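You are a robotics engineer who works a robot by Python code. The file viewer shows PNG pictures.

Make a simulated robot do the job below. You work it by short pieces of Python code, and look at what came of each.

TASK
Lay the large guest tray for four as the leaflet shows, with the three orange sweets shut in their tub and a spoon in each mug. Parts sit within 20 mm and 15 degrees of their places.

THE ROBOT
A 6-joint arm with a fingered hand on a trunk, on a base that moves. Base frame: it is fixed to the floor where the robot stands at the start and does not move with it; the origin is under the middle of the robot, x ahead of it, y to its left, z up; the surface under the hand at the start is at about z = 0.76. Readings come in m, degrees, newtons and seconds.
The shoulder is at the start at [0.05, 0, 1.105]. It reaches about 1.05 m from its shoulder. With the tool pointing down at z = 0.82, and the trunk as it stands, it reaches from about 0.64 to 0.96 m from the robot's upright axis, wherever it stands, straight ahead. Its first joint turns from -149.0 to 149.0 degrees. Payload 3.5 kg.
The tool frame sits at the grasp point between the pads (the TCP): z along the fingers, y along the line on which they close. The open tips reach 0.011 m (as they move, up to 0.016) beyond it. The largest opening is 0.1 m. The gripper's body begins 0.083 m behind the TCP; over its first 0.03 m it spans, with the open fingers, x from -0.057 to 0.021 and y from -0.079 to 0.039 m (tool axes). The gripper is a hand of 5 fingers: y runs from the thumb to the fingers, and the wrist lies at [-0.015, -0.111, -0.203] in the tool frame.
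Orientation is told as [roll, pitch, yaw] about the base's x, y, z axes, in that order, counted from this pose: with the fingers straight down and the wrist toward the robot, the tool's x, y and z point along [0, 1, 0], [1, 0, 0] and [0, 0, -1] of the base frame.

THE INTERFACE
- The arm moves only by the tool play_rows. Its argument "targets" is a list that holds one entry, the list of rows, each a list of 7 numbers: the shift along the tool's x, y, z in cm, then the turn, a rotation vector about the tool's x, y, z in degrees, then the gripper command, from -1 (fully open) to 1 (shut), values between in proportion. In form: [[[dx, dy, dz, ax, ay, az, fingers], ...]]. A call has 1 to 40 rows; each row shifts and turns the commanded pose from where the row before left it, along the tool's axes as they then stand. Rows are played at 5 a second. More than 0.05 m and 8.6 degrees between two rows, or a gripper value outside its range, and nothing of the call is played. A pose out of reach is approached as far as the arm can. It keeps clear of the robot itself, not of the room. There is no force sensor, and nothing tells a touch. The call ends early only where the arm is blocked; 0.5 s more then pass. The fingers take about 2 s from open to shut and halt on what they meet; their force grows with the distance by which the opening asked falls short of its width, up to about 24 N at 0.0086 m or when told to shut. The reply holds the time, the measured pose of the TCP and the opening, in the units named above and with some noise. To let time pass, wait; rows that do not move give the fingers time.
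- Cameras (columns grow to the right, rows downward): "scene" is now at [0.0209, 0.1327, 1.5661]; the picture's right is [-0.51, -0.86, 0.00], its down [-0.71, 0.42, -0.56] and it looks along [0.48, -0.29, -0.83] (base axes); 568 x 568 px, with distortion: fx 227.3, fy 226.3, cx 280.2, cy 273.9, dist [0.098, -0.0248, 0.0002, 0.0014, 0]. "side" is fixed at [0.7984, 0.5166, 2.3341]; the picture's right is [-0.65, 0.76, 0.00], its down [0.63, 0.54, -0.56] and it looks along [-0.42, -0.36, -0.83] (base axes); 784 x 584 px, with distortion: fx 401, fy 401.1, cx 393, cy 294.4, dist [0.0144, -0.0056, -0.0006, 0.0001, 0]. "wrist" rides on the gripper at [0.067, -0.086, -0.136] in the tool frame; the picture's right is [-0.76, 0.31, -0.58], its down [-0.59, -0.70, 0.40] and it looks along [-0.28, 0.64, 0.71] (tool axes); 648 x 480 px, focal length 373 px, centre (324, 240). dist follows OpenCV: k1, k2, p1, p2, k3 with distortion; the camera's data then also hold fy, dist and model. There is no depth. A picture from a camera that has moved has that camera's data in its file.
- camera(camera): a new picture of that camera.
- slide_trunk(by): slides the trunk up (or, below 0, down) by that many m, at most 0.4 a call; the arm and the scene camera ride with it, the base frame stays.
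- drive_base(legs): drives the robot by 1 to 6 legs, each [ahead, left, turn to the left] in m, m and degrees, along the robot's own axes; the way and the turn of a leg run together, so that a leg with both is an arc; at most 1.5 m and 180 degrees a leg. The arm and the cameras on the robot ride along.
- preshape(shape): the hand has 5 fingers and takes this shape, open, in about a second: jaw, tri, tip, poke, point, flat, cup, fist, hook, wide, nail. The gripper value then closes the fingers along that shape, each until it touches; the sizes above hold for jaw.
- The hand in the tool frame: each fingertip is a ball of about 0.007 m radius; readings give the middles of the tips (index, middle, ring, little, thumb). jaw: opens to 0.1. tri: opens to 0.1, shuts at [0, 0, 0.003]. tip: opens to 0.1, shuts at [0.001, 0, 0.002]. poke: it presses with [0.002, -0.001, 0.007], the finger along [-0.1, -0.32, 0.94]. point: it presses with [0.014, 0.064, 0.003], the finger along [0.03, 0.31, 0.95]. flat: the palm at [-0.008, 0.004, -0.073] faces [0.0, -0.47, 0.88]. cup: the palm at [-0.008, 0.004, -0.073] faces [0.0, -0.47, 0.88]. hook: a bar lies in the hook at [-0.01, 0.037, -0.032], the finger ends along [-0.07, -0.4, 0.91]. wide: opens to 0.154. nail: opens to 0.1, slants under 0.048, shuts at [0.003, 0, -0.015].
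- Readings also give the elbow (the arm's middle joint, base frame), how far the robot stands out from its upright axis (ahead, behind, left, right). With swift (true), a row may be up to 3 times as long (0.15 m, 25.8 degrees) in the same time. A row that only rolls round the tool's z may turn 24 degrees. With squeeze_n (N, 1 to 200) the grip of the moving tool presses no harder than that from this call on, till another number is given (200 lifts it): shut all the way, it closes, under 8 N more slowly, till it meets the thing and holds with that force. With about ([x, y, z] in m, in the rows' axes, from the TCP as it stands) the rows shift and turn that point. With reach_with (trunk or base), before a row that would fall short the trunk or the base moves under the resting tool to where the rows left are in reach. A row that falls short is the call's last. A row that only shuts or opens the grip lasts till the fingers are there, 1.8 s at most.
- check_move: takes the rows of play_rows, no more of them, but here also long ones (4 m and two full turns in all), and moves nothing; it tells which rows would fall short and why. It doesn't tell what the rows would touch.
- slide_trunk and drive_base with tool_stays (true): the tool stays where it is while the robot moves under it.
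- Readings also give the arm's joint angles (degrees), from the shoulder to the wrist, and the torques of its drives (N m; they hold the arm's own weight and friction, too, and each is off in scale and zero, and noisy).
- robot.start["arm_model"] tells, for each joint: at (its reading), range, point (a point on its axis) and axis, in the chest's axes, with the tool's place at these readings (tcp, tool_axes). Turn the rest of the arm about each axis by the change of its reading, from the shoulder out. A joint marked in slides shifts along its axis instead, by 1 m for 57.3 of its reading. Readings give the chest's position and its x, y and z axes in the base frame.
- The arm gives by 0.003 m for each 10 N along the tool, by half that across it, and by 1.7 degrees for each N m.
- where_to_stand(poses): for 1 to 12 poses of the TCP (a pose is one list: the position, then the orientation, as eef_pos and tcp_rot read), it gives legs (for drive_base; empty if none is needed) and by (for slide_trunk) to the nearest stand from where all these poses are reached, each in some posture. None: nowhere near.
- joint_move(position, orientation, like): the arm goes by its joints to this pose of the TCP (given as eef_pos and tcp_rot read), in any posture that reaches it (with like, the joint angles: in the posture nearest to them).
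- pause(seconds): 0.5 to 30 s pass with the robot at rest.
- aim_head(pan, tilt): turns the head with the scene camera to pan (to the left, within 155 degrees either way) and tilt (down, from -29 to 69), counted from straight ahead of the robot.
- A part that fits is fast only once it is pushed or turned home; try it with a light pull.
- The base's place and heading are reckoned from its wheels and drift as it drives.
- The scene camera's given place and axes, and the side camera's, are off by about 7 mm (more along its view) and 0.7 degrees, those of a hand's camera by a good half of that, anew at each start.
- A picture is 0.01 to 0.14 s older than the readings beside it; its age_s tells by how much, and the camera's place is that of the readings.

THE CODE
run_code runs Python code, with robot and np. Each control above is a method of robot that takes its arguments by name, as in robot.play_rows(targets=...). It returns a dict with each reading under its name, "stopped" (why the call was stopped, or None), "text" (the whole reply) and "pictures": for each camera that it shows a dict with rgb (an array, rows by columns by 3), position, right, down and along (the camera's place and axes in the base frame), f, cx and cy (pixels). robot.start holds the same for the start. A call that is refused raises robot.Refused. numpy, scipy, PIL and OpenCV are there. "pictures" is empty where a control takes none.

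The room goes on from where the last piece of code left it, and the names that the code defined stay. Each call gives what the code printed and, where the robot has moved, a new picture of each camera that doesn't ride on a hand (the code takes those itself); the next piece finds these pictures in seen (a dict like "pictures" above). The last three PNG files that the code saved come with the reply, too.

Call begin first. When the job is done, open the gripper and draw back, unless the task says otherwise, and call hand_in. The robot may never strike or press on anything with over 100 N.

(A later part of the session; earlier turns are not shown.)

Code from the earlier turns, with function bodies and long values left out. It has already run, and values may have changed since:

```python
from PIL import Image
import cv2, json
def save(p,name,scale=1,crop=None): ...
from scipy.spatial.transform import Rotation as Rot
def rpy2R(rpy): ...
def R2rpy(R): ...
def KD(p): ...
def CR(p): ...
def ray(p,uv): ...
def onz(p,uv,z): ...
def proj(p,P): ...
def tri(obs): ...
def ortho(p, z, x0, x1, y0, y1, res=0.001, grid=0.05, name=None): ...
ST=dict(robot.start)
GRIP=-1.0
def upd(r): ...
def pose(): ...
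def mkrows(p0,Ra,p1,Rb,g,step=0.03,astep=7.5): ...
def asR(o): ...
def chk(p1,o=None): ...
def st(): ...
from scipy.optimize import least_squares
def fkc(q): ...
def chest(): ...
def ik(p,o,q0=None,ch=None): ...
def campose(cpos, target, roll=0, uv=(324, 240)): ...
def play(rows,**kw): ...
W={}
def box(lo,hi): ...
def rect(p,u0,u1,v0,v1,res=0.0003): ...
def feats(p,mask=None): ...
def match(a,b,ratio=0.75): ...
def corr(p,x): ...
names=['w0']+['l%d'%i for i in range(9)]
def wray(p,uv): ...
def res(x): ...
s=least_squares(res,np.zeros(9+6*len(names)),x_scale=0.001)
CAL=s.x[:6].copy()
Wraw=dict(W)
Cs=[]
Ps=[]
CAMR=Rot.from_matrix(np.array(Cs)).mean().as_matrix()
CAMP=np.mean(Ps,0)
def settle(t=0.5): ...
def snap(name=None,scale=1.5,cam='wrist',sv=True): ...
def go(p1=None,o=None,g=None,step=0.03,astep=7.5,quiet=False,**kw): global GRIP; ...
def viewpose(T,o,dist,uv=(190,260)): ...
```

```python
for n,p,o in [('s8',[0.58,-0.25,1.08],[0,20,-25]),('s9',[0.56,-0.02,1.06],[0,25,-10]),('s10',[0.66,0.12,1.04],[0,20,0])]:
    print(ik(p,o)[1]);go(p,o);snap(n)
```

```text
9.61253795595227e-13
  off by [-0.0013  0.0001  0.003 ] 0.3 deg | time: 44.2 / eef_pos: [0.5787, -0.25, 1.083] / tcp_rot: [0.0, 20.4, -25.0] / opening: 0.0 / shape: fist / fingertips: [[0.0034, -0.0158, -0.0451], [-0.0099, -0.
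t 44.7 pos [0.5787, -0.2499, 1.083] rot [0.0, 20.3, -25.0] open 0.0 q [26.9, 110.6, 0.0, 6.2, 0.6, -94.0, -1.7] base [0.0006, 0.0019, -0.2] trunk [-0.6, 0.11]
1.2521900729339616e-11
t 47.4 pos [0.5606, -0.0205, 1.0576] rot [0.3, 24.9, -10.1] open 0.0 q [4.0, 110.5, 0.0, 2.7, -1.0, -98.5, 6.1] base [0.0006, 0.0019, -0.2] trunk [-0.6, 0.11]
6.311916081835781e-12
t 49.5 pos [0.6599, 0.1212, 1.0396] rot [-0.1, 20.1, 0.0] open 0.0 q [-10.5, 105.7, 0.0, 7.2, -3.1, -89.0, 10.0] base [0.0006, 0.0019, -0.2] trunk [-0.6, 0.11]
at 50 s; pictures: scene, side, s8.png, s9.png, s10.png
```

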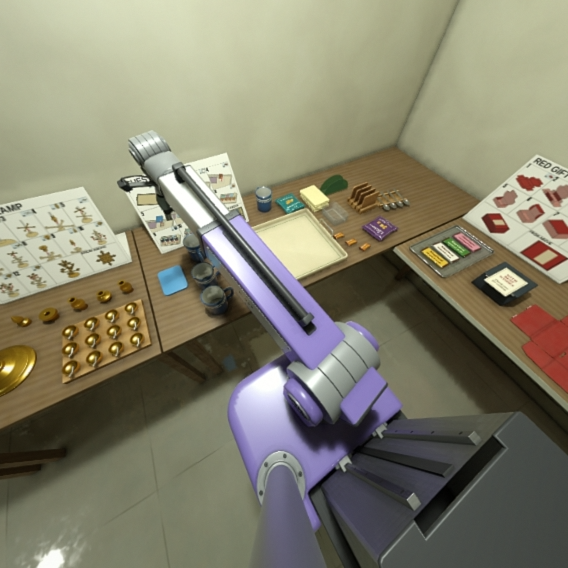

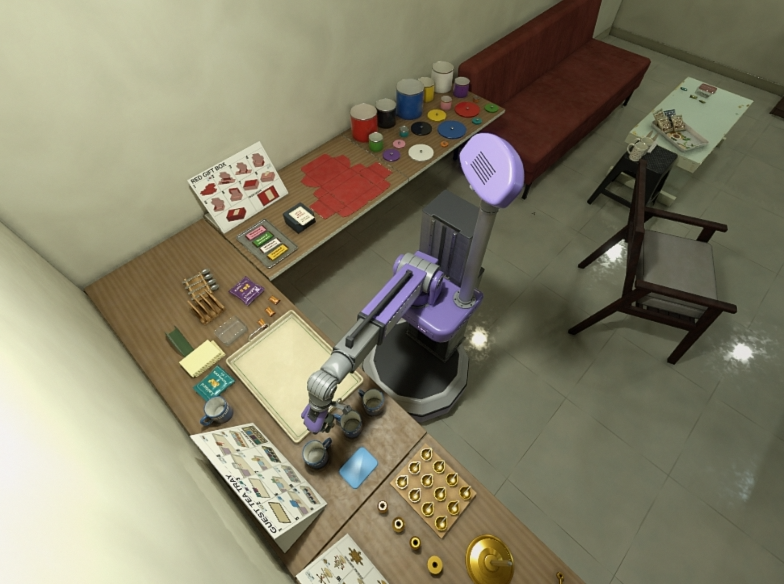

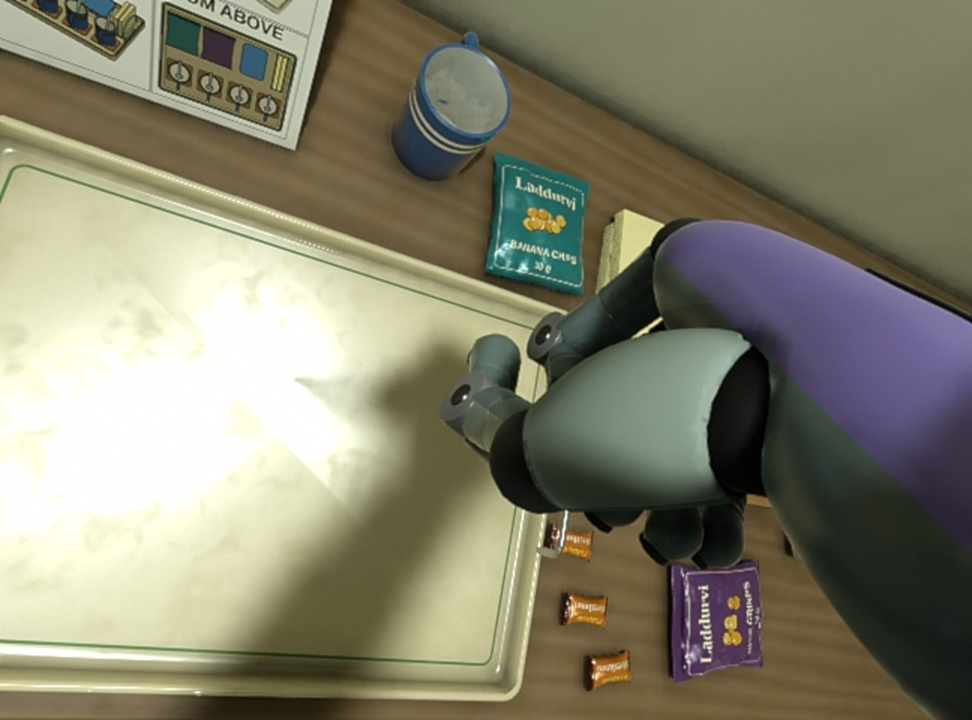

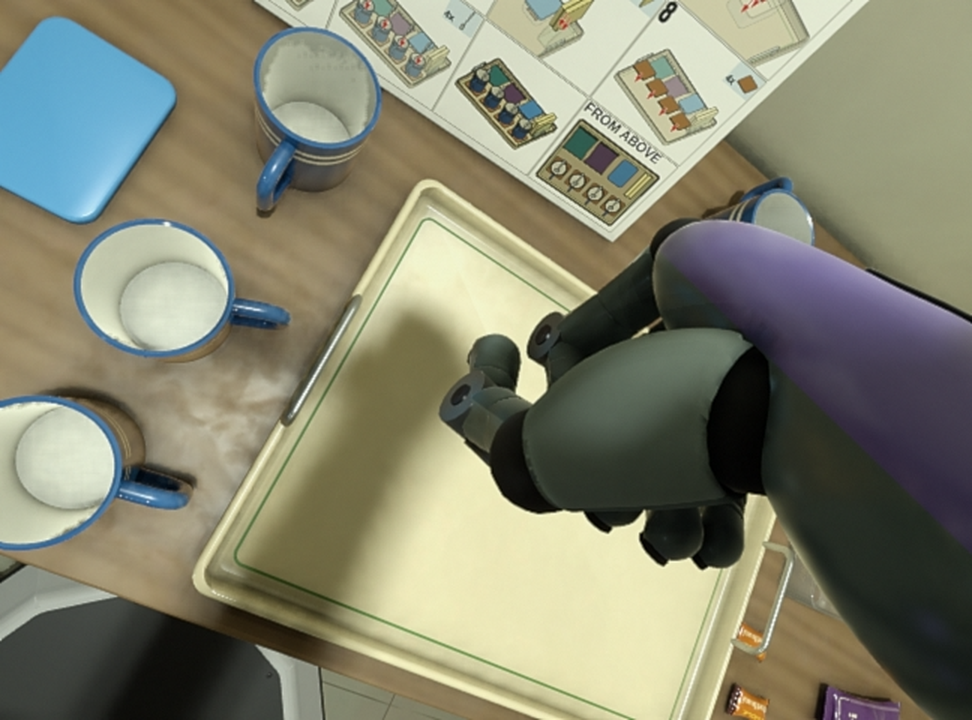

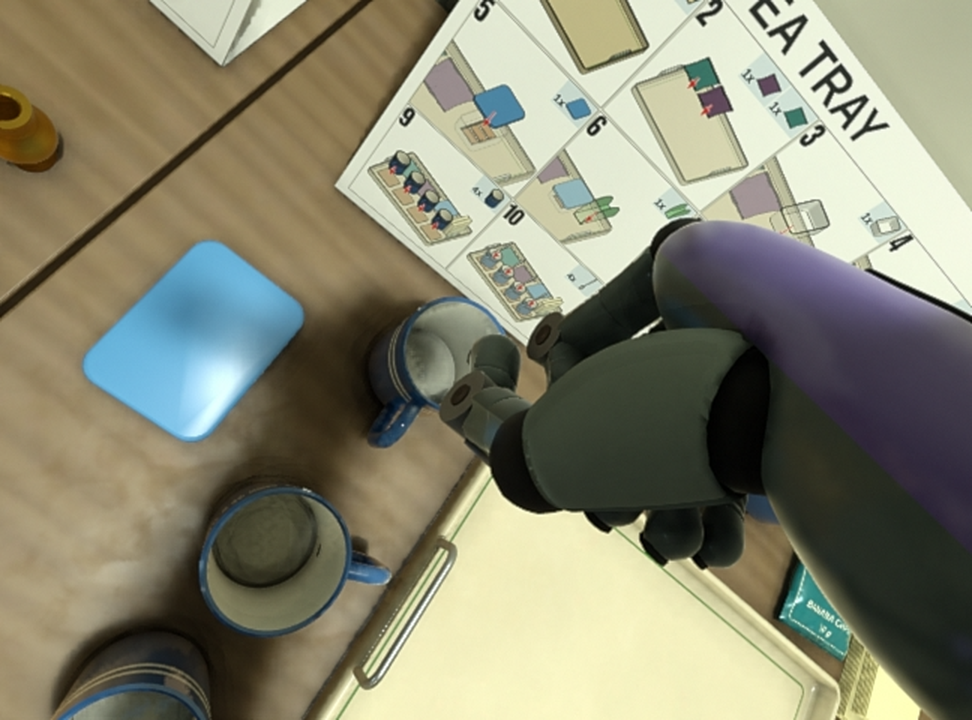

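```python
def U(u,v,s=1.5): return ((u+0.5)/s-0.5,(v+0.5)/s-0.5)
def T(label,*obs,s=1.5):
    X,e=tri([(W[n],U(u,v,s)) for n,u,v in obs]);print(label,X,(e*1000).round(1));return X
T('leaf br',('s8',296,150),('s9',612,241),('l2',160,483))
T('leaf bl',('s10',335,186),('w0',265,259))
T('green br',('s2',255,604),('s7',167,49))
T('green fr',('s7',252,502),('s8',490,662))
T('green bl',('s8',17,165),('s9',427,219))
T('pur a',('s5',136,432),('s6',388,527),('s7',485,305),('s8',669,565))
T('pur b',('s5',316,319),('s7',611,266),('s8',757,560),('s4',238,541))
T('pur c',('s5',410,448),('s6',580,606),('s8',763,665))
T('pur d',('s5',253,580),('s6',436,690),('s8',676,682))
T('pur mid',('s5',283,409),('s6',501,547),('s4',173,676))
T('teal bl',('s2',146,314),('s8',496,153))
T('teal br',('s2',328,336),('s8',589,180))
T('teal fr',('s2',327,517),('s8',583,295),('s6',79,159))
T('teal fl',('s2',121,526),('s8',485,272))
T('teal mid',('s2',233,404),('s8',545,213))
T('nap top fr',('s2',499,573),('s3',170,536),('s6',299,206))
T('nap top fl',('s2',379,580),('s6',139,209))
T('nap top br',('s3',128,308),('s6',264,5))
T('nap top bl',('s2',383,369),('s8',627,208))
T('nap low fr',('s3',151,569),('s6',287,237),('s7',381,44))
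T('nap low fl',('s6',131,238),('s7',254,44))
T('rack fl',('s4',56,503),('s5',173,280),('s7',525,209))
T('spoon1 tip',('s4',277,296),('s5',331,107),('s3',515,543))
T('spoon1 end',('s4',321,486),('s5',386,277))
T('spoon4 tip',('s4',418,288),('s5',460,102),('s3',608,535),('s7',747,123))
T('spoon4 end',('s5',510,253),('s3',654,702))
T('coaster1 tr',('s4',254,373),('s5',323,151),('s7',677,142))
T('coaster4 tr',('s4',189,229),('s5',250,17),('s7',656,31),('s6',592,237))
T('coaster1 tl',('s4',50,437),('s5',163,192))
T('sweet1 a',('s6',123,549),('s7',280,306))
T('sweet1 b',('s6',224,530),('s7',353,298))
T('sweet1 c',('s6',229,580),('s7',360,337))
T('sweet1 d',('s6',127,602),('s7',289,349))
T('tub fl',('s6',207,455),('s7',337,222))
T('tub fr',('s6',344,429),('s7',449,207))
T('tub bl',('s6',175,264),('s7',305,60))
T('tub br',('s6',316,258),('s7',411,57))
T('holder l',('s3',174,435),('s6',307,135))
T('holder r',('s3',388,421),('s6',496,155),('s4',79,166))
ortho(W['s7'],0.77,0.35,0.85,-0.95,-0.35,0.0006,0.05,'a.png');
ortho(W['s9'],0.77,0.35,0.85,-0.5,0.3,0.0007,0.05,'b.png');
```

```text
leaf br [ 0.8202 -0.1828  0.7649] [0.5 0.8 0.8]
leaf bl [0.831  0.2386 0.7607] [0.1 0.1]
green br [ 0.7151 -0.4431  0.7635] [1.2 1.2]
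green fr [ 0.4075 -0.4207  0.7674] [1.2 1.2]
green bl [ 0.7396 -0.0088  0.7718] [0.2 0.2]
pur a [ 0.4993 -0.6214  0.7675] [0.6 0.6 1.8 1.2]
pur b [ 0.5097 -0.7489  0.7711] [1.5 2.2 0.8 0.6]
pur c [ 0.3997 -0.7554  0.7756] [0.3 0.4 0.3]
pur d [ 0.3879 -0.6296  0.7764] [0.6 0.5 0.4]
pur mid [ 0.4676 -0.6926  0.7897] [1.  0.4 0.6]
teal bl [ 0.8866 -0.3653  0.7658] [1. 1.]
teal br [ 0.8932 -0.4786  0.7667] [1.3 1.3]
teal fr [ 0.7626 -0.4809  0.7706] [0.7 0.2 0.7]
teal fl [ 0.7597 -0.3692  0.7669] [0.7 0.7]
teal mid [ 0.8277 -0.4163  0.7883] [0.4 0.4]
nap top fr [ 0.7209 -0.5971  0.7924] [0.6 0.7 0.4]
nap top fl [ 0.7225 -0.5079  0.7916] [0.4 0.4]
nap top br [ 0.8695 -0.6024  0.7783] [0.1 0.1]
nap top bl [ 0.8613 -0.5107  0.7938] [0.2 0.2]
nap low fr [ 0.7084 -0.5893  0.7744] [1.4 1.9 0.9]
nap low fl [ 0.7122 -0.4995  0.7722] [0.6 0.6]
rack fl [ 0.5732 -0.6823  0.766 ] [2.  0.9 1.8]
spoon1 tip [ 0.6478 -0.8423  0.7725] [0.5 0.8 0.4]
spoon1 end [ 0.5146 -0.8054  0.7803] [0.8 0.8]
spoon4 tip [ 0.6204 -0.9544  0.7744] [0.7 0.7 0.6 1. ]
spoon4 end [ 0.4876 -0.9217  0.7737] [0.2 0.2]
coaster1 tr [ 0.5842 -0.7762  0.8529] [0.6 1.1 0.8]
coaster4 tr [ 0.6692 -0.78    0.853 ] [0.1 1.  0.5 1.4]
coaster1 tl [ 0.5893 -0.688   0.8542] [0.4 0.4]
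sweet1 a [ 0.5316 -0.47    0.7696] [0.6 0.6]
sweet1 b [ 0.5269 -0.5216  0.7664] [0.1 0.1]
sweet1 c [ 0.4975 -0.5192  0.7683] [0.4 0.4]
sweet1 d [ 0.5016 -0.468   0.7684] [1.1 1.1]
tub fl [ 0.5754 -0.5191  0.7957] [1. 1.]
tub fr [ 0.5727 -0.5969  0.8057] [0.7 0.7]
tub bl [ 0.6829 -0.5221  0.8061] [1.5 1.5]
tub br [ 0.6826 -0.5992  0.8031] [0.5 0.5]
holder l [ 0.7932 -0.6219  0.7453] [0.5 0.5]
holder r [ 0.7695 -0.7675  0.767 ] [1.3 1.5 0.8]
at 50 s; pictures: a.png, b.png
```

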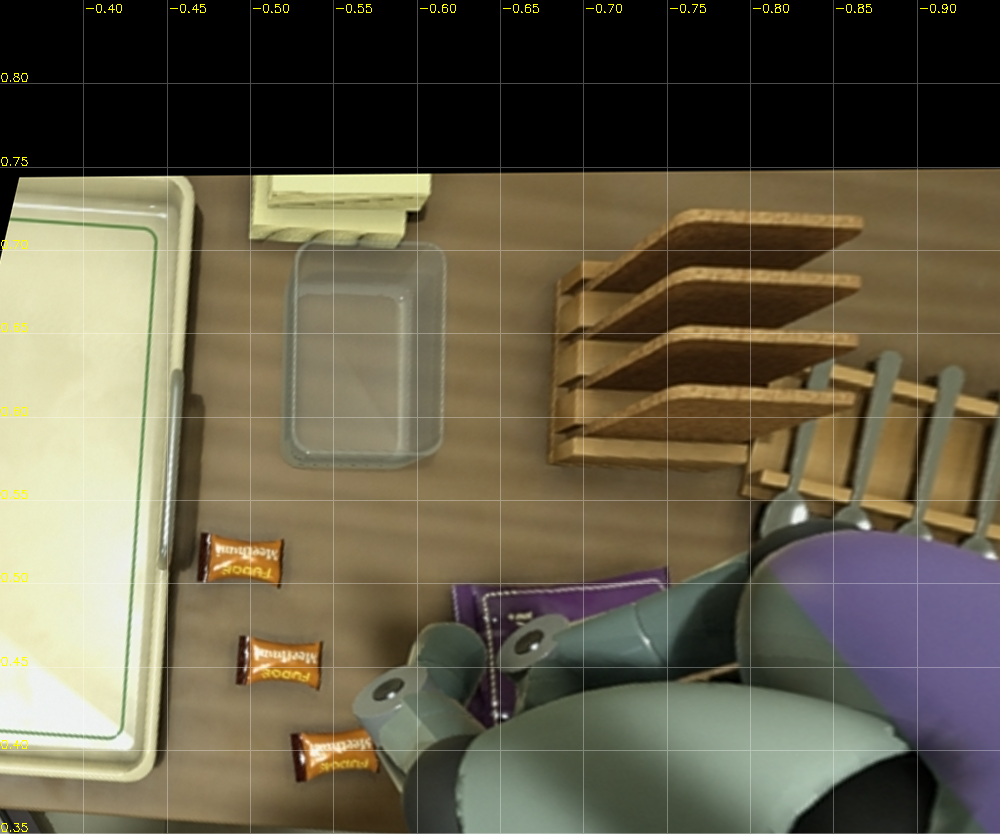

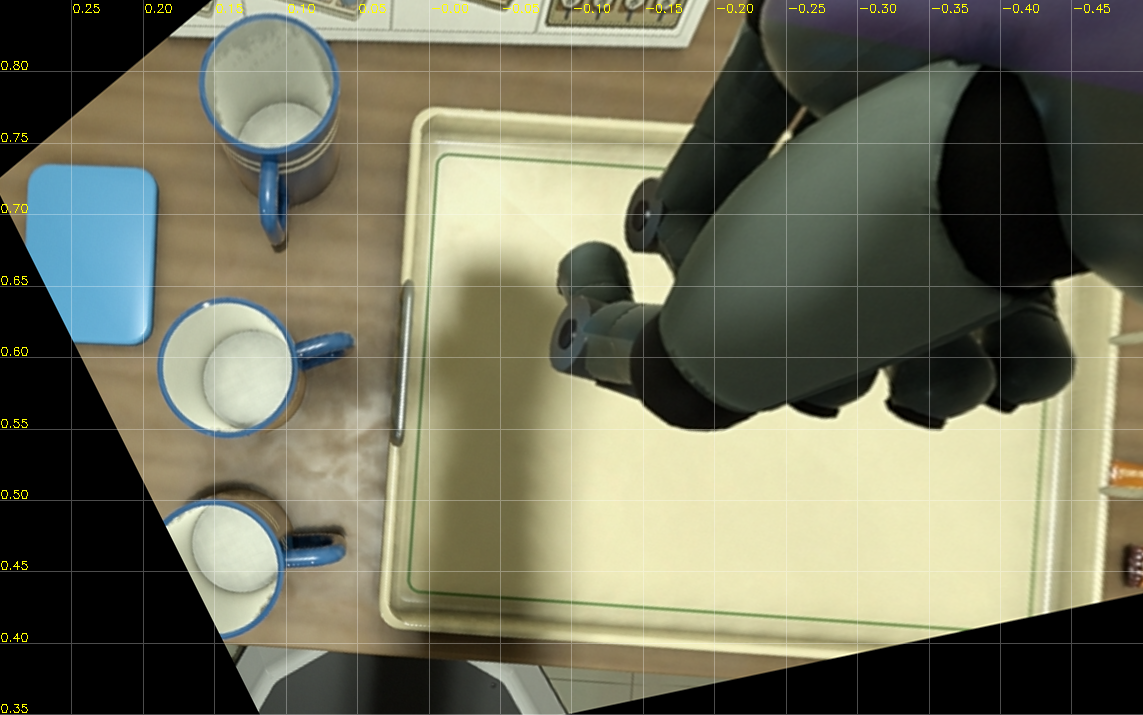

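```python
go([0.68,-0.15,1.05],[0,0,-10])
def grip(g,n=1,**kw):
    global GRIP
    GRIP=float(g); r=play([[0,0,0,0,0,0,GRIP]]*n,**kw); settle(); return r
def shape(s):
    global GRIP
    r=upd(robot.preshape(shape=s));GRIP=-1.0;return r
FT={}
for sh in ['wide','jaw','tri','tip','nail']:
    shape(sh);FT[sh]=[]
    for g in [-1,-0.75,-0.5,-0.25,0,0.25,0.5,0.75,1]:
        grip(g);f=np.array(ST['fingertips']);FT[sh].append((g,ST['opening'],f))
        print(sh,g,ST['opening'],(f*1000).round(0).astype(int).tolist())
        if g==0.5: snap('h_'+sh,sv=False)
Image.fromarray(np.vstack([np.hstack([W['h_'+a]['rgb'],W['h_'+b]['rgb']]) for a,b in (('jaw','tri'),('tip','nail'))])).save('a.png')
```

```text
t 52.5 pos [0.6813, -0.1496, 1.0507] rot [0.2, -0.1, -10.0] open 0.0 q [15.8, 105.6, 0.0, 4.4, 3.8, -68.6, -5.9] base [0.0006, 0.0019, -0.2] trunk [-0.6, 0.11]
wide -1 0.1532 [[7, 82, -20], [-11, 84, -16], [-28, 84, -20], [-47, 76, -42], [0, -86, -14]]
wide -0.75 0.1342 [[6, 70, -10], [-11, 74, -7], [-27, 75, -11], [-45, 69, -34], [0, -76, -7]]
wide -0.5 0.1174 [[6, 62, -5], [-10, 64, -1], [-27, 65, -4], [-44, 61, -26], [0, -66, -1]]
wide -0.25 0.097 [[6, 54, 0], [-12, 54, 4], [-28, 55, 0], [-44, 51, -20], [-1, -56, 2]]
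wide 0 0.0768 [[6, 46, 3], [-11, 44, 4], [-27, 45, 0], [-43, 45, -17], [0, -46, 3]]
wide 0.25 0.0584 [[6, 36, 4], [-11, 35, 4], [-27, 38, 0], [-43, 38, -14], [0, -37, 3]]
wide 0.5 0.0381 [[6, 26, 4], [-12, 27, 4], [-27, 27, 0], [-43, 28, -12], [0, -27, 3]]
wide 0.75 0.0199 [[6, 16, 4], [-12, 18, 4], [-27, 18, 0], [-44, 19, -11], [0, -18, 3]]
wide 1 0.0 [[4, 8, 3], [-11, 2, 2], [-27, 4, 1], [-42, 4, -12], [-1, 0, 1]]
jaw -1 0.0987 [[6, 56, 0], [-11, 56, 4], [-28, 58, 0], [-43, 55, -22], [0, -58, 3]]
jaw -0.75 0.0872 [[6, 50, 3], [-12, 51, 4], [-27, 52, 0], [-43, 49, -18], [0, -52, 3]]
jaw -0.5 0.0756 [[6, 44, 3], [-11, 45, 3], [-28, 45, 0], [-42, 44, -16], [0, -46, 4]]
jaw -0.25 0.0621 [[5, 38, 4], [-11, 38, 4], [-27, 39, 0], [-43, 39, -13], [0, -39, 3]]
jaw 0 0.0499 [[6, 32, 4], [-11, 32, 4], [-26, 33, 0], [-43, 34, -13], [0, -32, 3]]
jaw 0.25 0.0376 [[6, 26, 4], [-11, 26, 4], [-27, 27, 1], [-44, 29, -12], [1, -27, 3]]
jaw 0.5 0.022 [[5, 20, 4], [-11, 19, 5], [-27, 20, 0], [-43, 22, -12], [0, -20, 3]]
jaw 0.75 0.0141 [[6, 13, 3], [-11, 14, 5], [-28, 15, 0], [-42, 15, -12], [0, -13, 3]]
jaw 1 0.0 [[8, 6, 2], [-9, 1, 4], [-27, 4, 1], [-42, 6, -12], [0, 0, 2]]
tri -1 0.0997 [[9, 56, 0], [-8, 57, 4], [-24, -17, -41], [-34, -16, -45], [0, -58, 2]]
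tri -0.75 0.0877 [[9, 50, 2], [-9, 51, 4], [-24, -17, -41], [-33, -16, -48], [0, -51, 3]]
tri -0.5 0.0761 [[9, 45, 3], [-8, 45, 4], [-24, -17, -41], [-33, -16, -48], [0, -45, 3]]
tri -0.25 0.0629 [[8, 39, 4], [-9, 38, 4], [-24, -16, -41], [-33, -16, -50], [0, -39, 2]]
tri 0 0.0517 [[10, 32, 4], [-9, 32, 4], [-24, -16, -41], [-33, -16, -50], [0, -34, 3]]
tri 0.25 0.0373 [[9, 27, 4], [-9, 26, 4], [-23, -16, -41], [-33, -14, -48], [0, -26, 3]]
tri 0.5 0.0257 [[8, 20, 4], [-9, 20, 3], [-23, -17, -41], [-32, -16, -49], [0, -19, 3]]
tri 0.75 0.0129 [[9, 13, 4], [-8, 13, 4], [-24, -17, -40], [-33, -16, -48], [0, -14, 4]]
tri 1 0.0001 [[8, 6, 2], [-9, 2, 3], [-23, -17, -43], [-33, -16, -50], [1, -3, 2]]
tip -1 0.0985 [[0, 55, 0], [-9, -11, -33], [-24, -17, -40], [-33, -16, -49], [0, -58, 3]]
tip -0.75 0.089 [[0, 51, 2], [-9, -12, -32], [-24, -16, -41], [-33, -16, -49], [0, -52, 3]]
tip -0.5 0.0746 [[0, 44, 3], [-9, -12, -32], [-24, -16, -41], [-33, -16, -49], [0, -46, 3]]
tip -0.25 0.0635 [[1, 38, 4], [-9, -12, -32], [-24, -16, -40], [-33, -16, -49], [0, -40, 4]]
tip 0 0.0516 [[0, 32, 4], [-9, -12, -32], [-24, -16, -40], [-33, -16, -49], [0, -34, 3]]
tip 0.25 0.0392 [[0, 24, 4], [-9, -13, -32], [-24, -17, -40], [-33, -15, -49], [0, -28, 4]]
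tip 0.5 0.0266 [[1, 21, 4], [-9, -13, -32], [-24, -17, -40], [-32, -17, -49], [0, -20, 3]]
tip 0.75 0.0122 [[1, 13, 4], [-9, -13, -32], [-24, -17, -40], [-34, -16, -49], [0, -15, 3]]
tip 1 0.0001 [[3, 3, 0], [-10, -11, -33], [-23, -19, -45], [-32, -17, -54], [0, -8, 4]]
nail -1 0.0997 [[1, 55, 0], [-9, -12, -32], [-24, -16, -41], [-33, -16, -48], [0, -58, 2]]
nail -0.75 0.0885 [[0, 50, 0], [-9, -12, -32], [-24, -16, -41], [-33, -16, -48], [0, -52, 3]]
nail -0.5 0.0729 [[0, 44, 2], [-9, -11, -32], [-24, -17, -42], [-34, -16, -49], [0, -45, 3]]
nail -0.25 0.0629 [[0, 38, -3], [-9, -12, -33], [-24, -16, -42], [-34, -16, -49], [0, -39, -4]]
nail 0 0.0493 [[1, 32, -13], [-9, -12, -32], [-24, -17, -41], [-33, -15, -50], [1, -32, -12]]
nail 0.25 0.0373 [[2, 26, -14], [-9, -11, -32], [-24, -17, -41], [-34, -16, -49], [2, -26, -14]]
nail 0.5 0.0247 [[3, 20, -14], [-9, -11, -32], [-22, -17, -40], [-33, -16, -48], [3, -20, -15]]
nail 0.75 0.0126 [[4, 14, -14], [-9, -12, -32], [-23, -16, -41], [-33, -16, -48], [2, -14, -15]]
nail 1 0.0 [[5, 3, -18], [-7, -14, -39], [-23, -18, -46], [-31, -17, -55], [3, -6, -16]]
at 134 s; pictures: scene, side, a.png
```

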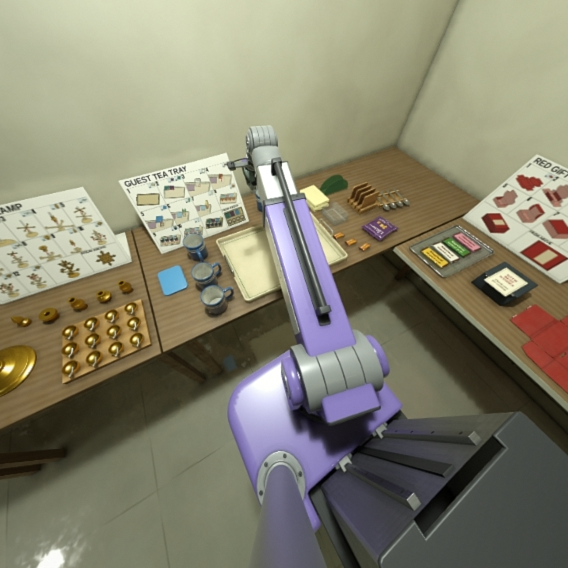

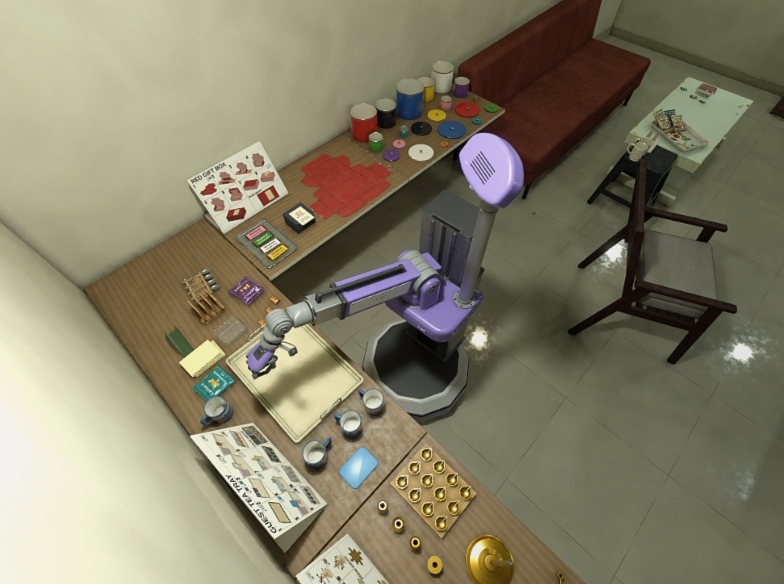

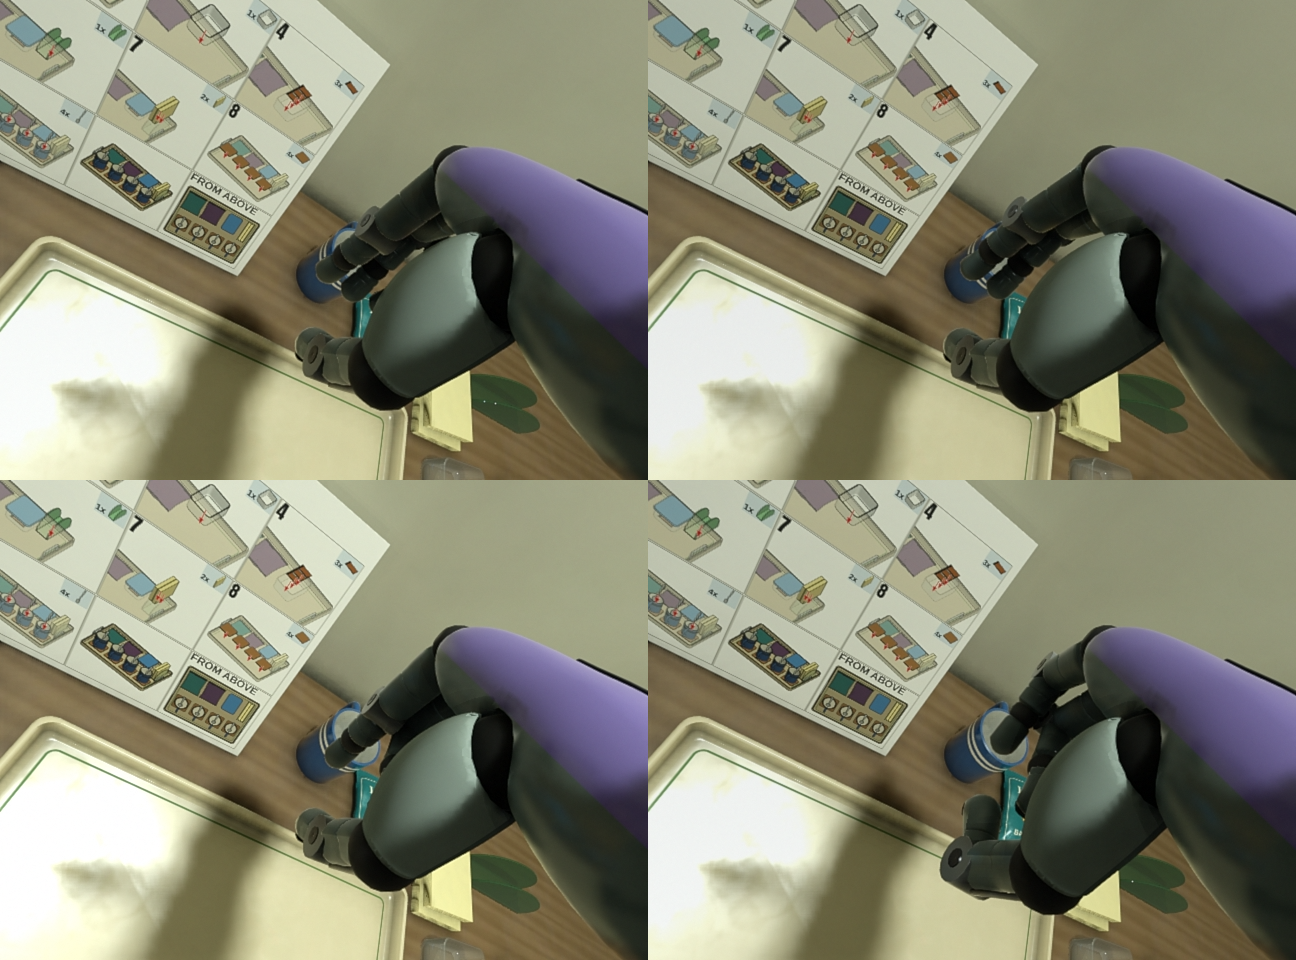

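```python
def toolcam(p):
    q=dict(p);q['position']=CAMP;q['right'],q['down'],q['along']=CAMR.T;return q
def planeview(p,O,A,B,a0,a1,b0,b1,res,grid=0.01):
    a=np.arange(a0,a1,res);b=np.arange(b0,b1,res);Bm,Am=np.meshgrid(b,a,indexing='ij')
    P=np.array(O)+Am.reshape(-1,1)*np.array(A)+Bm.reshape(-1,1)*np.array(B)
    c=(P-p['position'])@CR(p);zz=np.maximum(c[:,2],1e-3);u=c[:,0]/zz*373+324;v=c[:,1]/zz*373+240
    im=cv2.remap(p['rgb'],u.reshape(Am.shape).astype(np.float32),v.reshape(Am.shape).astype(np.float32),cv2.INTER_CUBIC)
    if grid:
        ov=im.copy()
        for x in np.arange(np.ceil(a0/grid-1e-6)*grid,a1,grid):
            i=int(round((x-a0)/res));cv2.line(ov,(i,0),(i,im.shape[0]),(255,255,255) if abs(x)>1e-6 else (255,0,0),1)
        for y in np.arange(np.ceil(b0/grid-1e-6)*grid,b1,grid):
            j=int(round((y-b0)/res));cv2.line(ov,(0,j),(im.shape[1],j),(255,255,255) if abs(y)>1e-6 else (255,0,0),1)
        im=cv2.addWeighted(ov,0.35,im,0.65,0)
    return im
def gam(im,g=0.6): return (255*(im/255.)**g).astype(np.uint8)
W['h_open']=W['l0']
Image.fromarray(gam(np.hstack([planeview(toolcam(W[n]),[x,0,0],[0,1,0],[0,0,1],-0.08,0.08,-0.1,0.03,0.0003) for n,x in(('h_tip',0.0),('h_open',0.003))]))).save('a.png')
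# leaflet top view -> tray frame
L=rect(W['l3'],0.1,0.225,-0.155,-0.055,0.00011)
Image.fromarray(gam(L[240:890,120:990],0.7)).resize((1305,975),Image.LANCZOS).save('b.png')
ims=[ortho(W[n],0.766,0.37,0.79,-0.5,0.06,0.0008,0.05) for n in('s9','s8','s7','s2')]
Image.fromarray(np.vstack([np.hstack(ims[:2]),np.hstack(ims[2:])])).save('c.png')
```

```text
at 134 s; pictures: a.png, b.png, c.png
```

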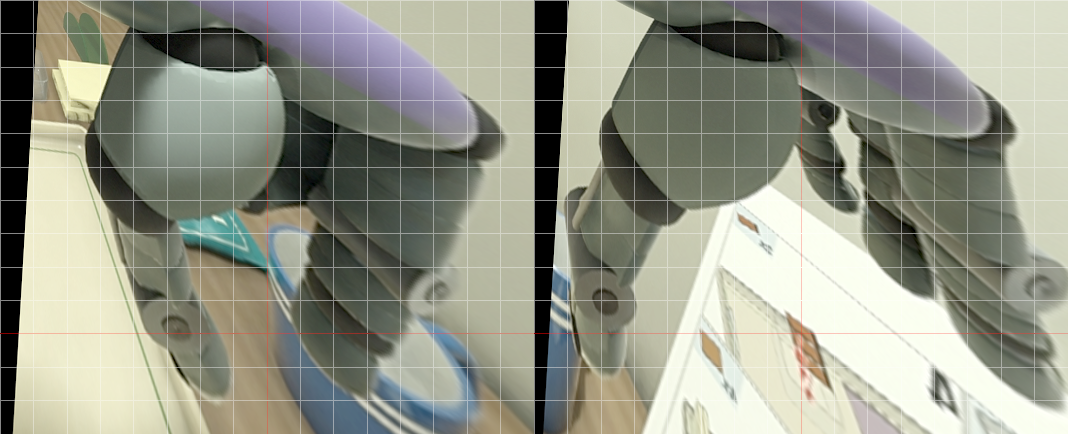

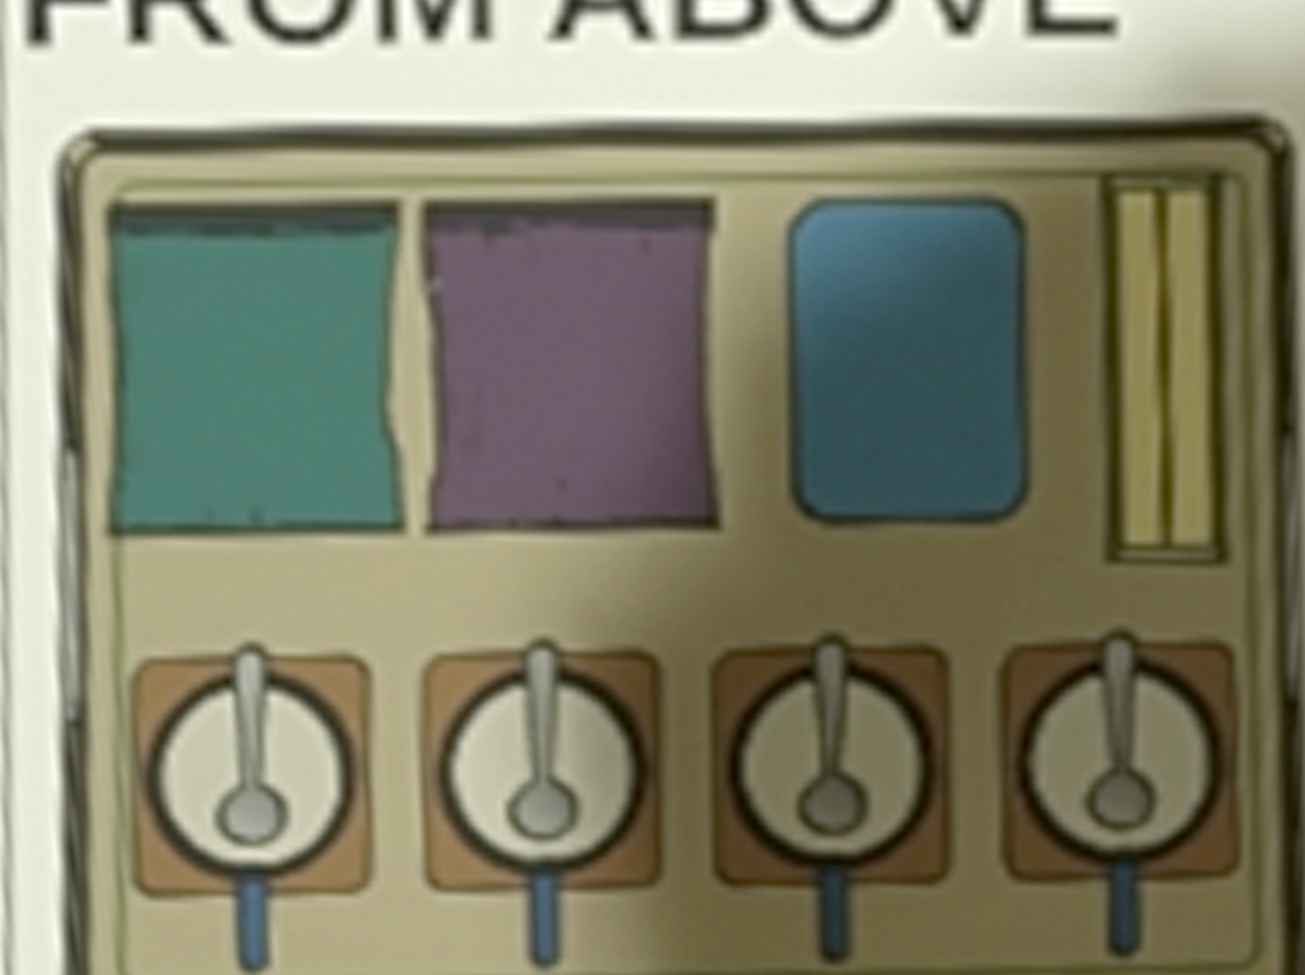

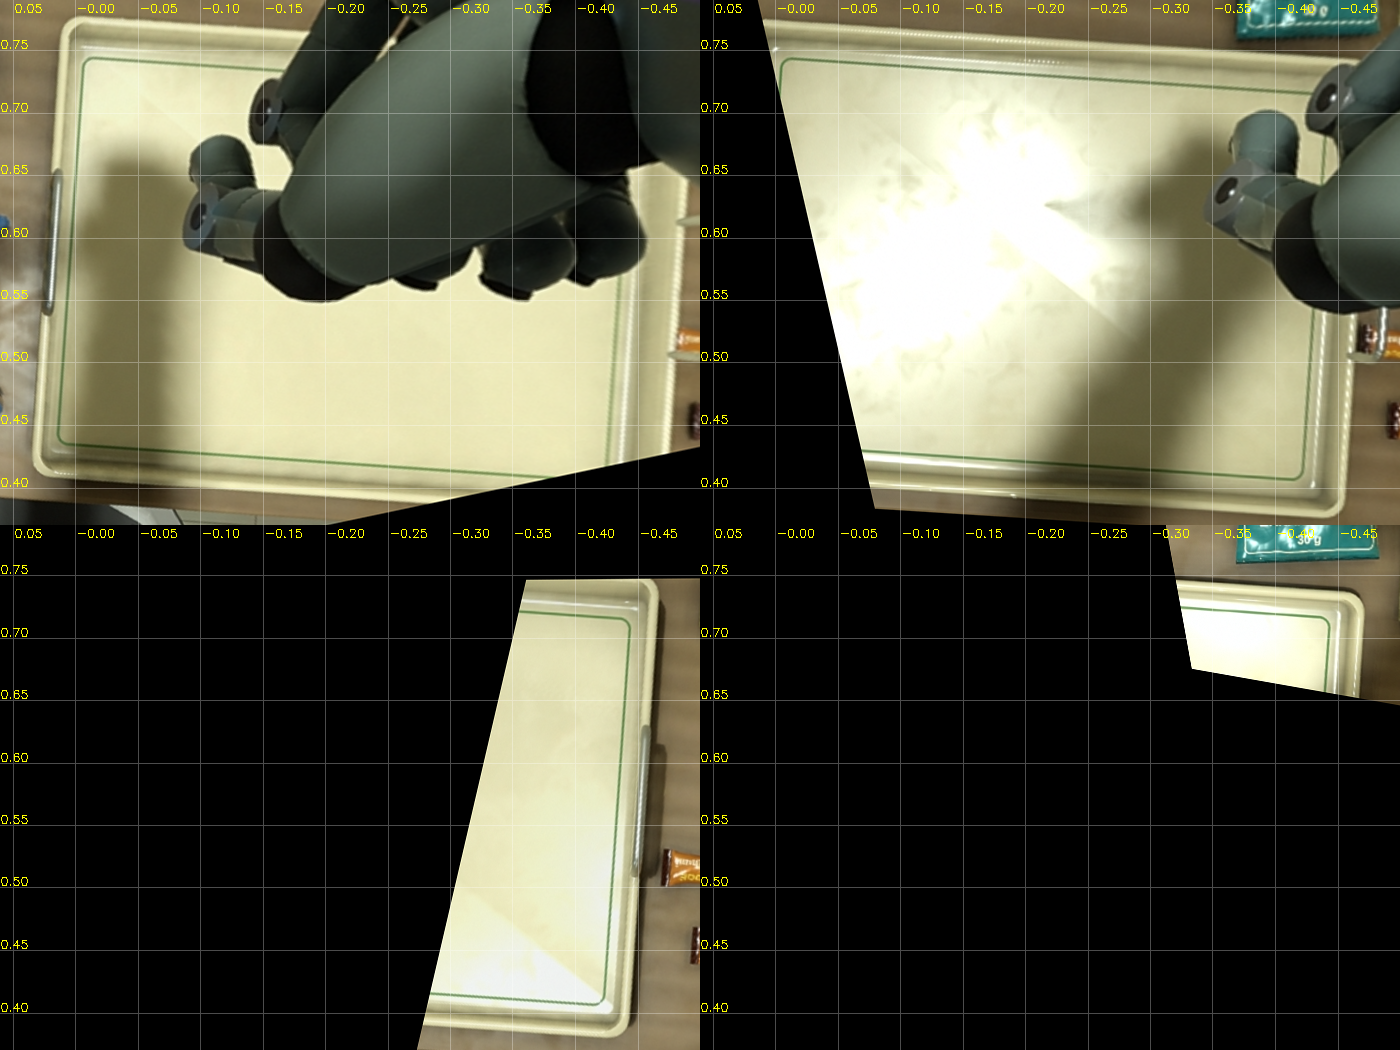

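```python
HX,HY=0.3095/2,0.439/2
Hl=cv2.getPerspectiveTransform(np.float32([[175,306],[922,296],[933,820],[186,839]]),np.float32([[HX,HY],[HX,-HY],[-HX,-HY],[-HX,HY]]))
def l2t(u,v): return cv2.perspectiveTransform(np.float32([[[u,v]]]),Hl)[0,0].astype(float)
TG={k:l2t(*v) for k,v in dict(teal=(270.7,430.7),purple=(478,427.7),tub=(699,423),holder=(869,427),c1=(270,699),c2=(462,694),c3=(652,690),c4=(841,685)).items()}
for k,v in TG.items(): print(k,v)
for k,v in dict(tealTL=(173,323),tealBR=(369,539),holdTL=(828,299),holdBR=(910,555),napTL=(834,308),napBR=(902,545),lidTL=(620,317),lidBR=(779,529),cTL=(191,621),cBR=(351,777),sp=(267,613),sp2=(270,745),rimTL=(138,274),rimBR=(966,852)).items(): print(k,l2t(*v))
ZT=0.766
TRAY=np.array([0.575,-0.2146,np.radians(-3.85)])
def R2(a): return np.array([[np.cos(a),-np.sin(a)],[np.sin(a),np.cos(a)]])
def t2w(xy,z=None,tr=None):
    tr=TRAY if tr is None else tr
    p=np.array(xy,float)@R2(tr[2]).T+tr[:2]
    return p if z is None else np.r_[p,z]
def w2t(p,tr=None):
    tr=TRAY if tr is None else tr
    return (np.array(p,float)[...,:2]-tr[:2])@R2(tr[2])
def greenpts(p,z=None):
    im=cv2.GaussianBlur(p['rgb'].astype(np.float32),(0,0),0.7)
    ch=(im[...,1]-im[...,0])/(im[...,1]+im[...,0]+20)
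    top=ch-cv2.medianBlur(np.clip(ch*400+128,0,255).astype(np.uint8),11).astype(np.float32)/400+128/400
    L=im.mean(2);bg=cv2.medianBlur(L.astype(np.uint8),11).astype(np.float32)
    bgc=cv2.medianBlur(p['rgb'],11).astype(np.float32)
    m=(top>0.025)&(L<bg*0.9)&(ch>0.02)&(abs(bgc[...,1]-bgc[...,0])<0.1*bgc[...,1])&(bgc[...,0]>bgc[...,2]*1.03)
    v,u=np.nonzero(m)
    if len(u)<2: return np.zeros((0,3))
    return onz(p,np.c_[u,v],ZT if z is None else z)
def rectd(q):
    a=np.abs(q)-[HX,HY]
    return np.where((a>0).all(1),np.linalg.norm(a,axis=1),a.max(1))
def fittray(ps,tr0=None,gate=0.02,z=None):
    if isinstance(ps,dict): ps=[ps]
    P=np.vstack([greenpts(p,z) for p in ps]);tr=np.array(TRAY if tr0 is None else tr0);t0=tr.copy()
    for g in (gate,gate/2,0.004,0.003):
        k=np.abs(rectd(w2t(P,tr)))<g
        s=least_squares(lambda x:np.r_[rectd(w2t(P[k],x)),(x-t0)*[0.3,0.3,0.1]],tr,loss='soft_l1',f_scale=0.001);tr=s.x
    q=w2t(P[k],tr);a=np.abs(q)-[HX,HY];isx=a[:,0]>a[:,1]
    print('tray',tr[:2],round(np.degrees(tr[2]),2),'n back/front/left/right',(isx&(q[:,0]>0)).sum(),(isx&(q[:,0]<0)).sum(),(~isx&(q[:,1]>0)).sum(),(~isx&(q[:,1]<0)).sum(),'rms',(rectd(q).std()*1000).round(2))
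    return tr
for n in ['s1','s2','s7','s8','s9','s10','h_jaw']: fittray(W[n])
for z in (0.762,0.764,0.766,0.768): fittray([W[n] for n in ['s1','s2','s7','s8','s9','s10','h_jaw']],z=z)
```

```text
teal [0.0814 0.1656]
purple [0.0812 0.0448]
tub [ 0.0819 -0.0853]
holder [ 0.0779 -0.1862]
c1 [-0.0746  0.1692]
c2 [-0.0742  0.0574]
c3 [-0.0743 -0.0543]
c4 [-0.0739 -0.1663]
tealTL [0.1449 0.2209]
tealBR [0.0174 0.1098]
holdTL [ 0.1537 -0.1634]
holdBR [ 0.002  -0.2091]
napTL [ 0.1484 -0.1669]
napBR [ 0.0079 -0.2044]
lidTL [ 0.1448 -0.04  ]
lidBR [ 0.0187 -0.1314]
cTL [-0.0283  0.214 ]
cBR [-0.1211  0.1231]
sp [-0.0245  0.1699]
sp2 [-0.1013  0.1698]
rimTL [0.1736 0.2405]
rimBR [-0.1741 -0.2388]
tray [ 0.575  -0.2124] -3.87 n back/front/left/right 973 0 0 56 rms 0.78
tray [ 0.5766 -0.214 ] -3.89 n back/front/left/right 245 0 0 225 rms 0.79
tray [ 0.5756 -0.2142] -3.97 n back/front/left/right 313 256 0 835 rms 0.78
tray [ 0.575  -0.2135] -3.85 n back/front/left/right 531 846 77 43 rms 0.75
tray [ 0.5748 -0.2151] -3.96 n back/front/left/right 125 697 585 2 rms 0.8
tray [ 0.5746 -0.2134] -3.95 n back/front/left/right 106 0 248 0 rms 0.68
tray [ 0.5742 -0.2146] -3.8 n back/front/left/right 793 0 225 3 rms 0.76
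tray [ 0.575  -0.2147] -3.82 n back/front/left/right 2986 1796 1125 1161 rms 1.12
tray [ 0.575  -0.2145] -3.79 n back/front/left/right 3091 1802 1134 1160 rms 0.97
tray [ 0.5749 -0.2143] -3.8 n back/front/left/right 3089 1799 1135 1155 rms 0.92
tray [ 0.5748 -0.2142] -3.8 n back/front/left/right 3084 1796 1126 1106 rms 1.03
at 134 s; pictures: none, as the robot has not moved
```

```python
TRAY0=np.array([0.5749,-0.2143,np.radians(-3.83)]);TRAY=TRAY0.copy();ZT=0.7655
def w0(p):
    p=np.array(p,float);q=t2w(w2t(p,TRAY0));return q if len(p)==2 else np.r_[q,p[2]]
def dth(): return np.degrees(TRAY[2]-TRAY0[2])
def th(): return np.degrees(TRAY[2])
def drive_to(x,y,h=0,**kw):
    bx,by,bh=ST['robot x, y, heading'];d=R2(-np.radians(bh))@np.array([x-bx,y-by])
    r=upd(robot.drive_base(legs=[[float(d[0]),float(d[1]),float(h-bh)]],**kw));settle();st();return r
shape('wide')
r=drive_to(0.035,-0.2,-0.2);print(r['text'][:300])
go([0.62,-0.36,1.02],[0,15,-45]);p=snap('t1');TRAY=fittray(p)
```

```text
t 137.3 pos [0.7156, -0.3604, 1.051] rot [0.1, -0.1, -10.2] open 0.1541 q [15.8, 105.6, 0.0, 4.4, 3.8, -68.6, -5.9] base [0.0372, -0.208, 0.1] trunk [-0.6, 0.11]
time: 136.8
eef_pos: [0.715, -0.3584, 1.0508]
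tcp_rot: [0.1, -0.1, -10.2]
opening: 0.1541
shape: wide
fingertips: [[0.0065, 0.0819, -0.0205], [-0.0114, 0.0839, -0.016], [-0.0272, 0.0847, -0.02], [-0.0472, 0.0766, -0.042], [-0.0002, -0.0846, -0.0141]]
joint angles: [15.8, 105.6, 0.0, 4.4, 3.9, -68.7,
t 139.4 pos [0.6201, -0.3588, 1.0204] rot [-0.1, 15.1, -45.0] open 0.1541 q [14.1, 105.8, 0.0, 2.2, -11.1, -86.8, 29.5] base [0.0372, -0.2078, 0.1] trunk [-0.6, 0.11]
tray [ 0.5759 -0.219 ] -3.88 n back/front/left/right 643 0 0 114 rms 0.71
at 139 s; pictures: scene, side, t1.png
```

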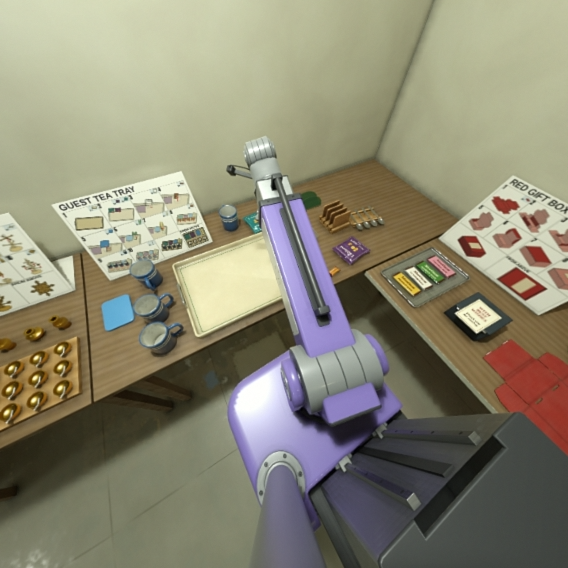

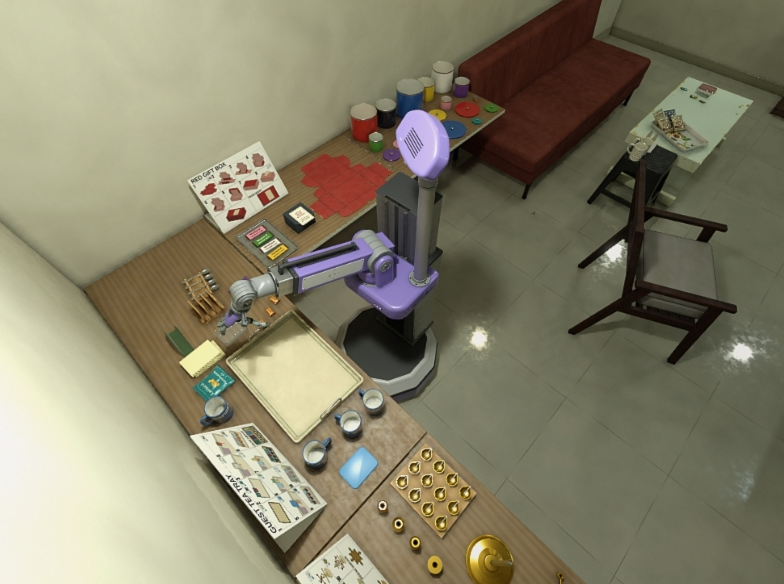

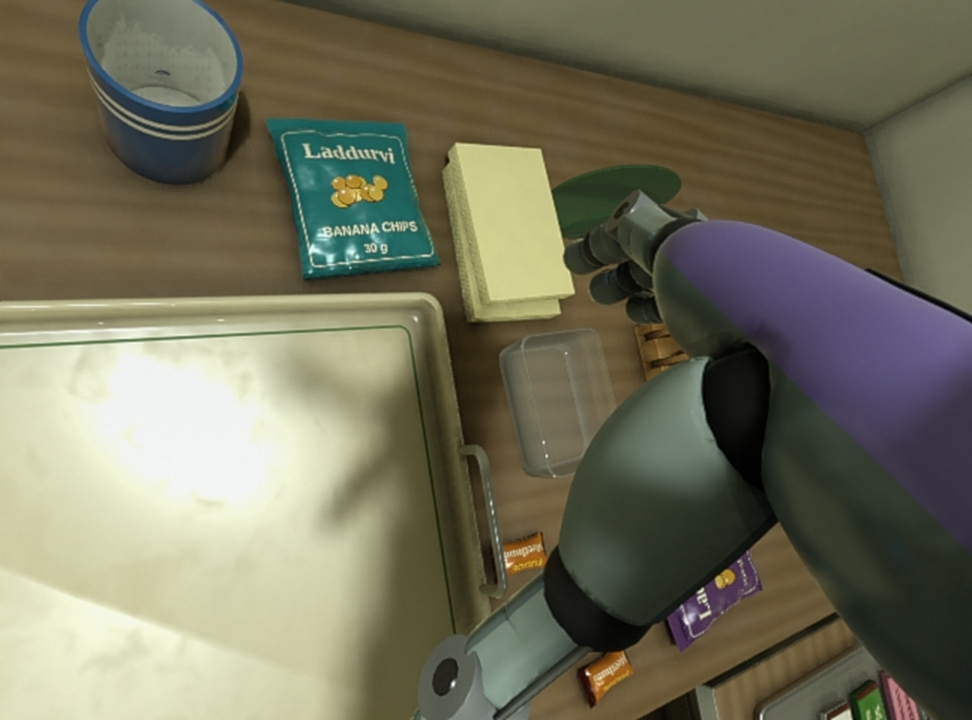

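```python
def tipsat(sh,g):
    gs=[a[0] for a in FT[sh]];F=np.array([a[2] for a in FT[sh]])
    return np.array([[np.interp(g,gs,F[:,i,j]) for j in range(3)] for i in range(5)])
def top(p,z,c,half=0.12,res=0.0004,pts=None,polys=None,name=None,grid=0.02,g=None):
    x0,x1,y0,y1=c[0]-half,c[0]+half,c[1]-half,c[1]+half
    im=ortho(p,z,x0,x1,y0,y1,res,grid)
    if g: im=gam(im,g)
    f=lambda P:(int(round((y1-P[1])/res)),int(round((x1-P[0])/res)))
    if pts is not None:
        for P in pts: cv2.circle(im,f(P),int(0.007/res),(255,0,0),1)
    for Q in polys or []: cv2.polylines(im,[np.array([f(P) for P in Q])],True,(255,0,255),1)
    if name: Image.fromarray(im).save(name)
    return im
def rectp(c,lx,ly,a): return np.array([[1,1],[1,-1],[-1,-1],[-1,1]])*[lx/2,ly/2]@R2(np.radians(a)).T+np.array(c[:2])
def cat(ims,name): Image.fromarray(np.hstack(ims)).save(name)
c=w0([0.8255,-0.4235]);R=rpy2R([0,0,-88.5]);pg=np.r_[c,0.771]+R@[0.006,0,0]
print(pg,ik(pg,R),ik(pg+[0,0,0.15],R))
go(pg+[-0.01,0,0.16],R,g=-0.7);p=snap('t2')
tp=pg+tipsat('wide',-0.7)@R.T
cat([top(W[n],0.772,c,pts=tp,polys=[rectp(c,0.13,0.112,1.5)]) for n in('t1','t2')],'a.png')
```

```text
[ 0.8323 -0.4283  0.771 ] (array([  8.3586,  79.8485,   0.    ,  15.334 , -37.6971, -75.8534,  88.1627]), np.float64(3.600092079358183e-14)) (array([  8.3514,  91.4197,   0.    ,  14.6753, -36.5223, -85.0966,  81.0958]), np.float64(9.717830972502728e-13))
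t 142.1 pos [0.8236, -0.4281, 0.9312] rot [0.3, 0.1, -88.5] open 0.13 q [8.6, 92.5, 0.0, 14.1, -36.2, -85.6, 80.4] base [0.0372, -0.2078, 0.1] trunk [-0.6, 0.11]
at 142 s; pictures: scene, side, t2.png, a.png
```

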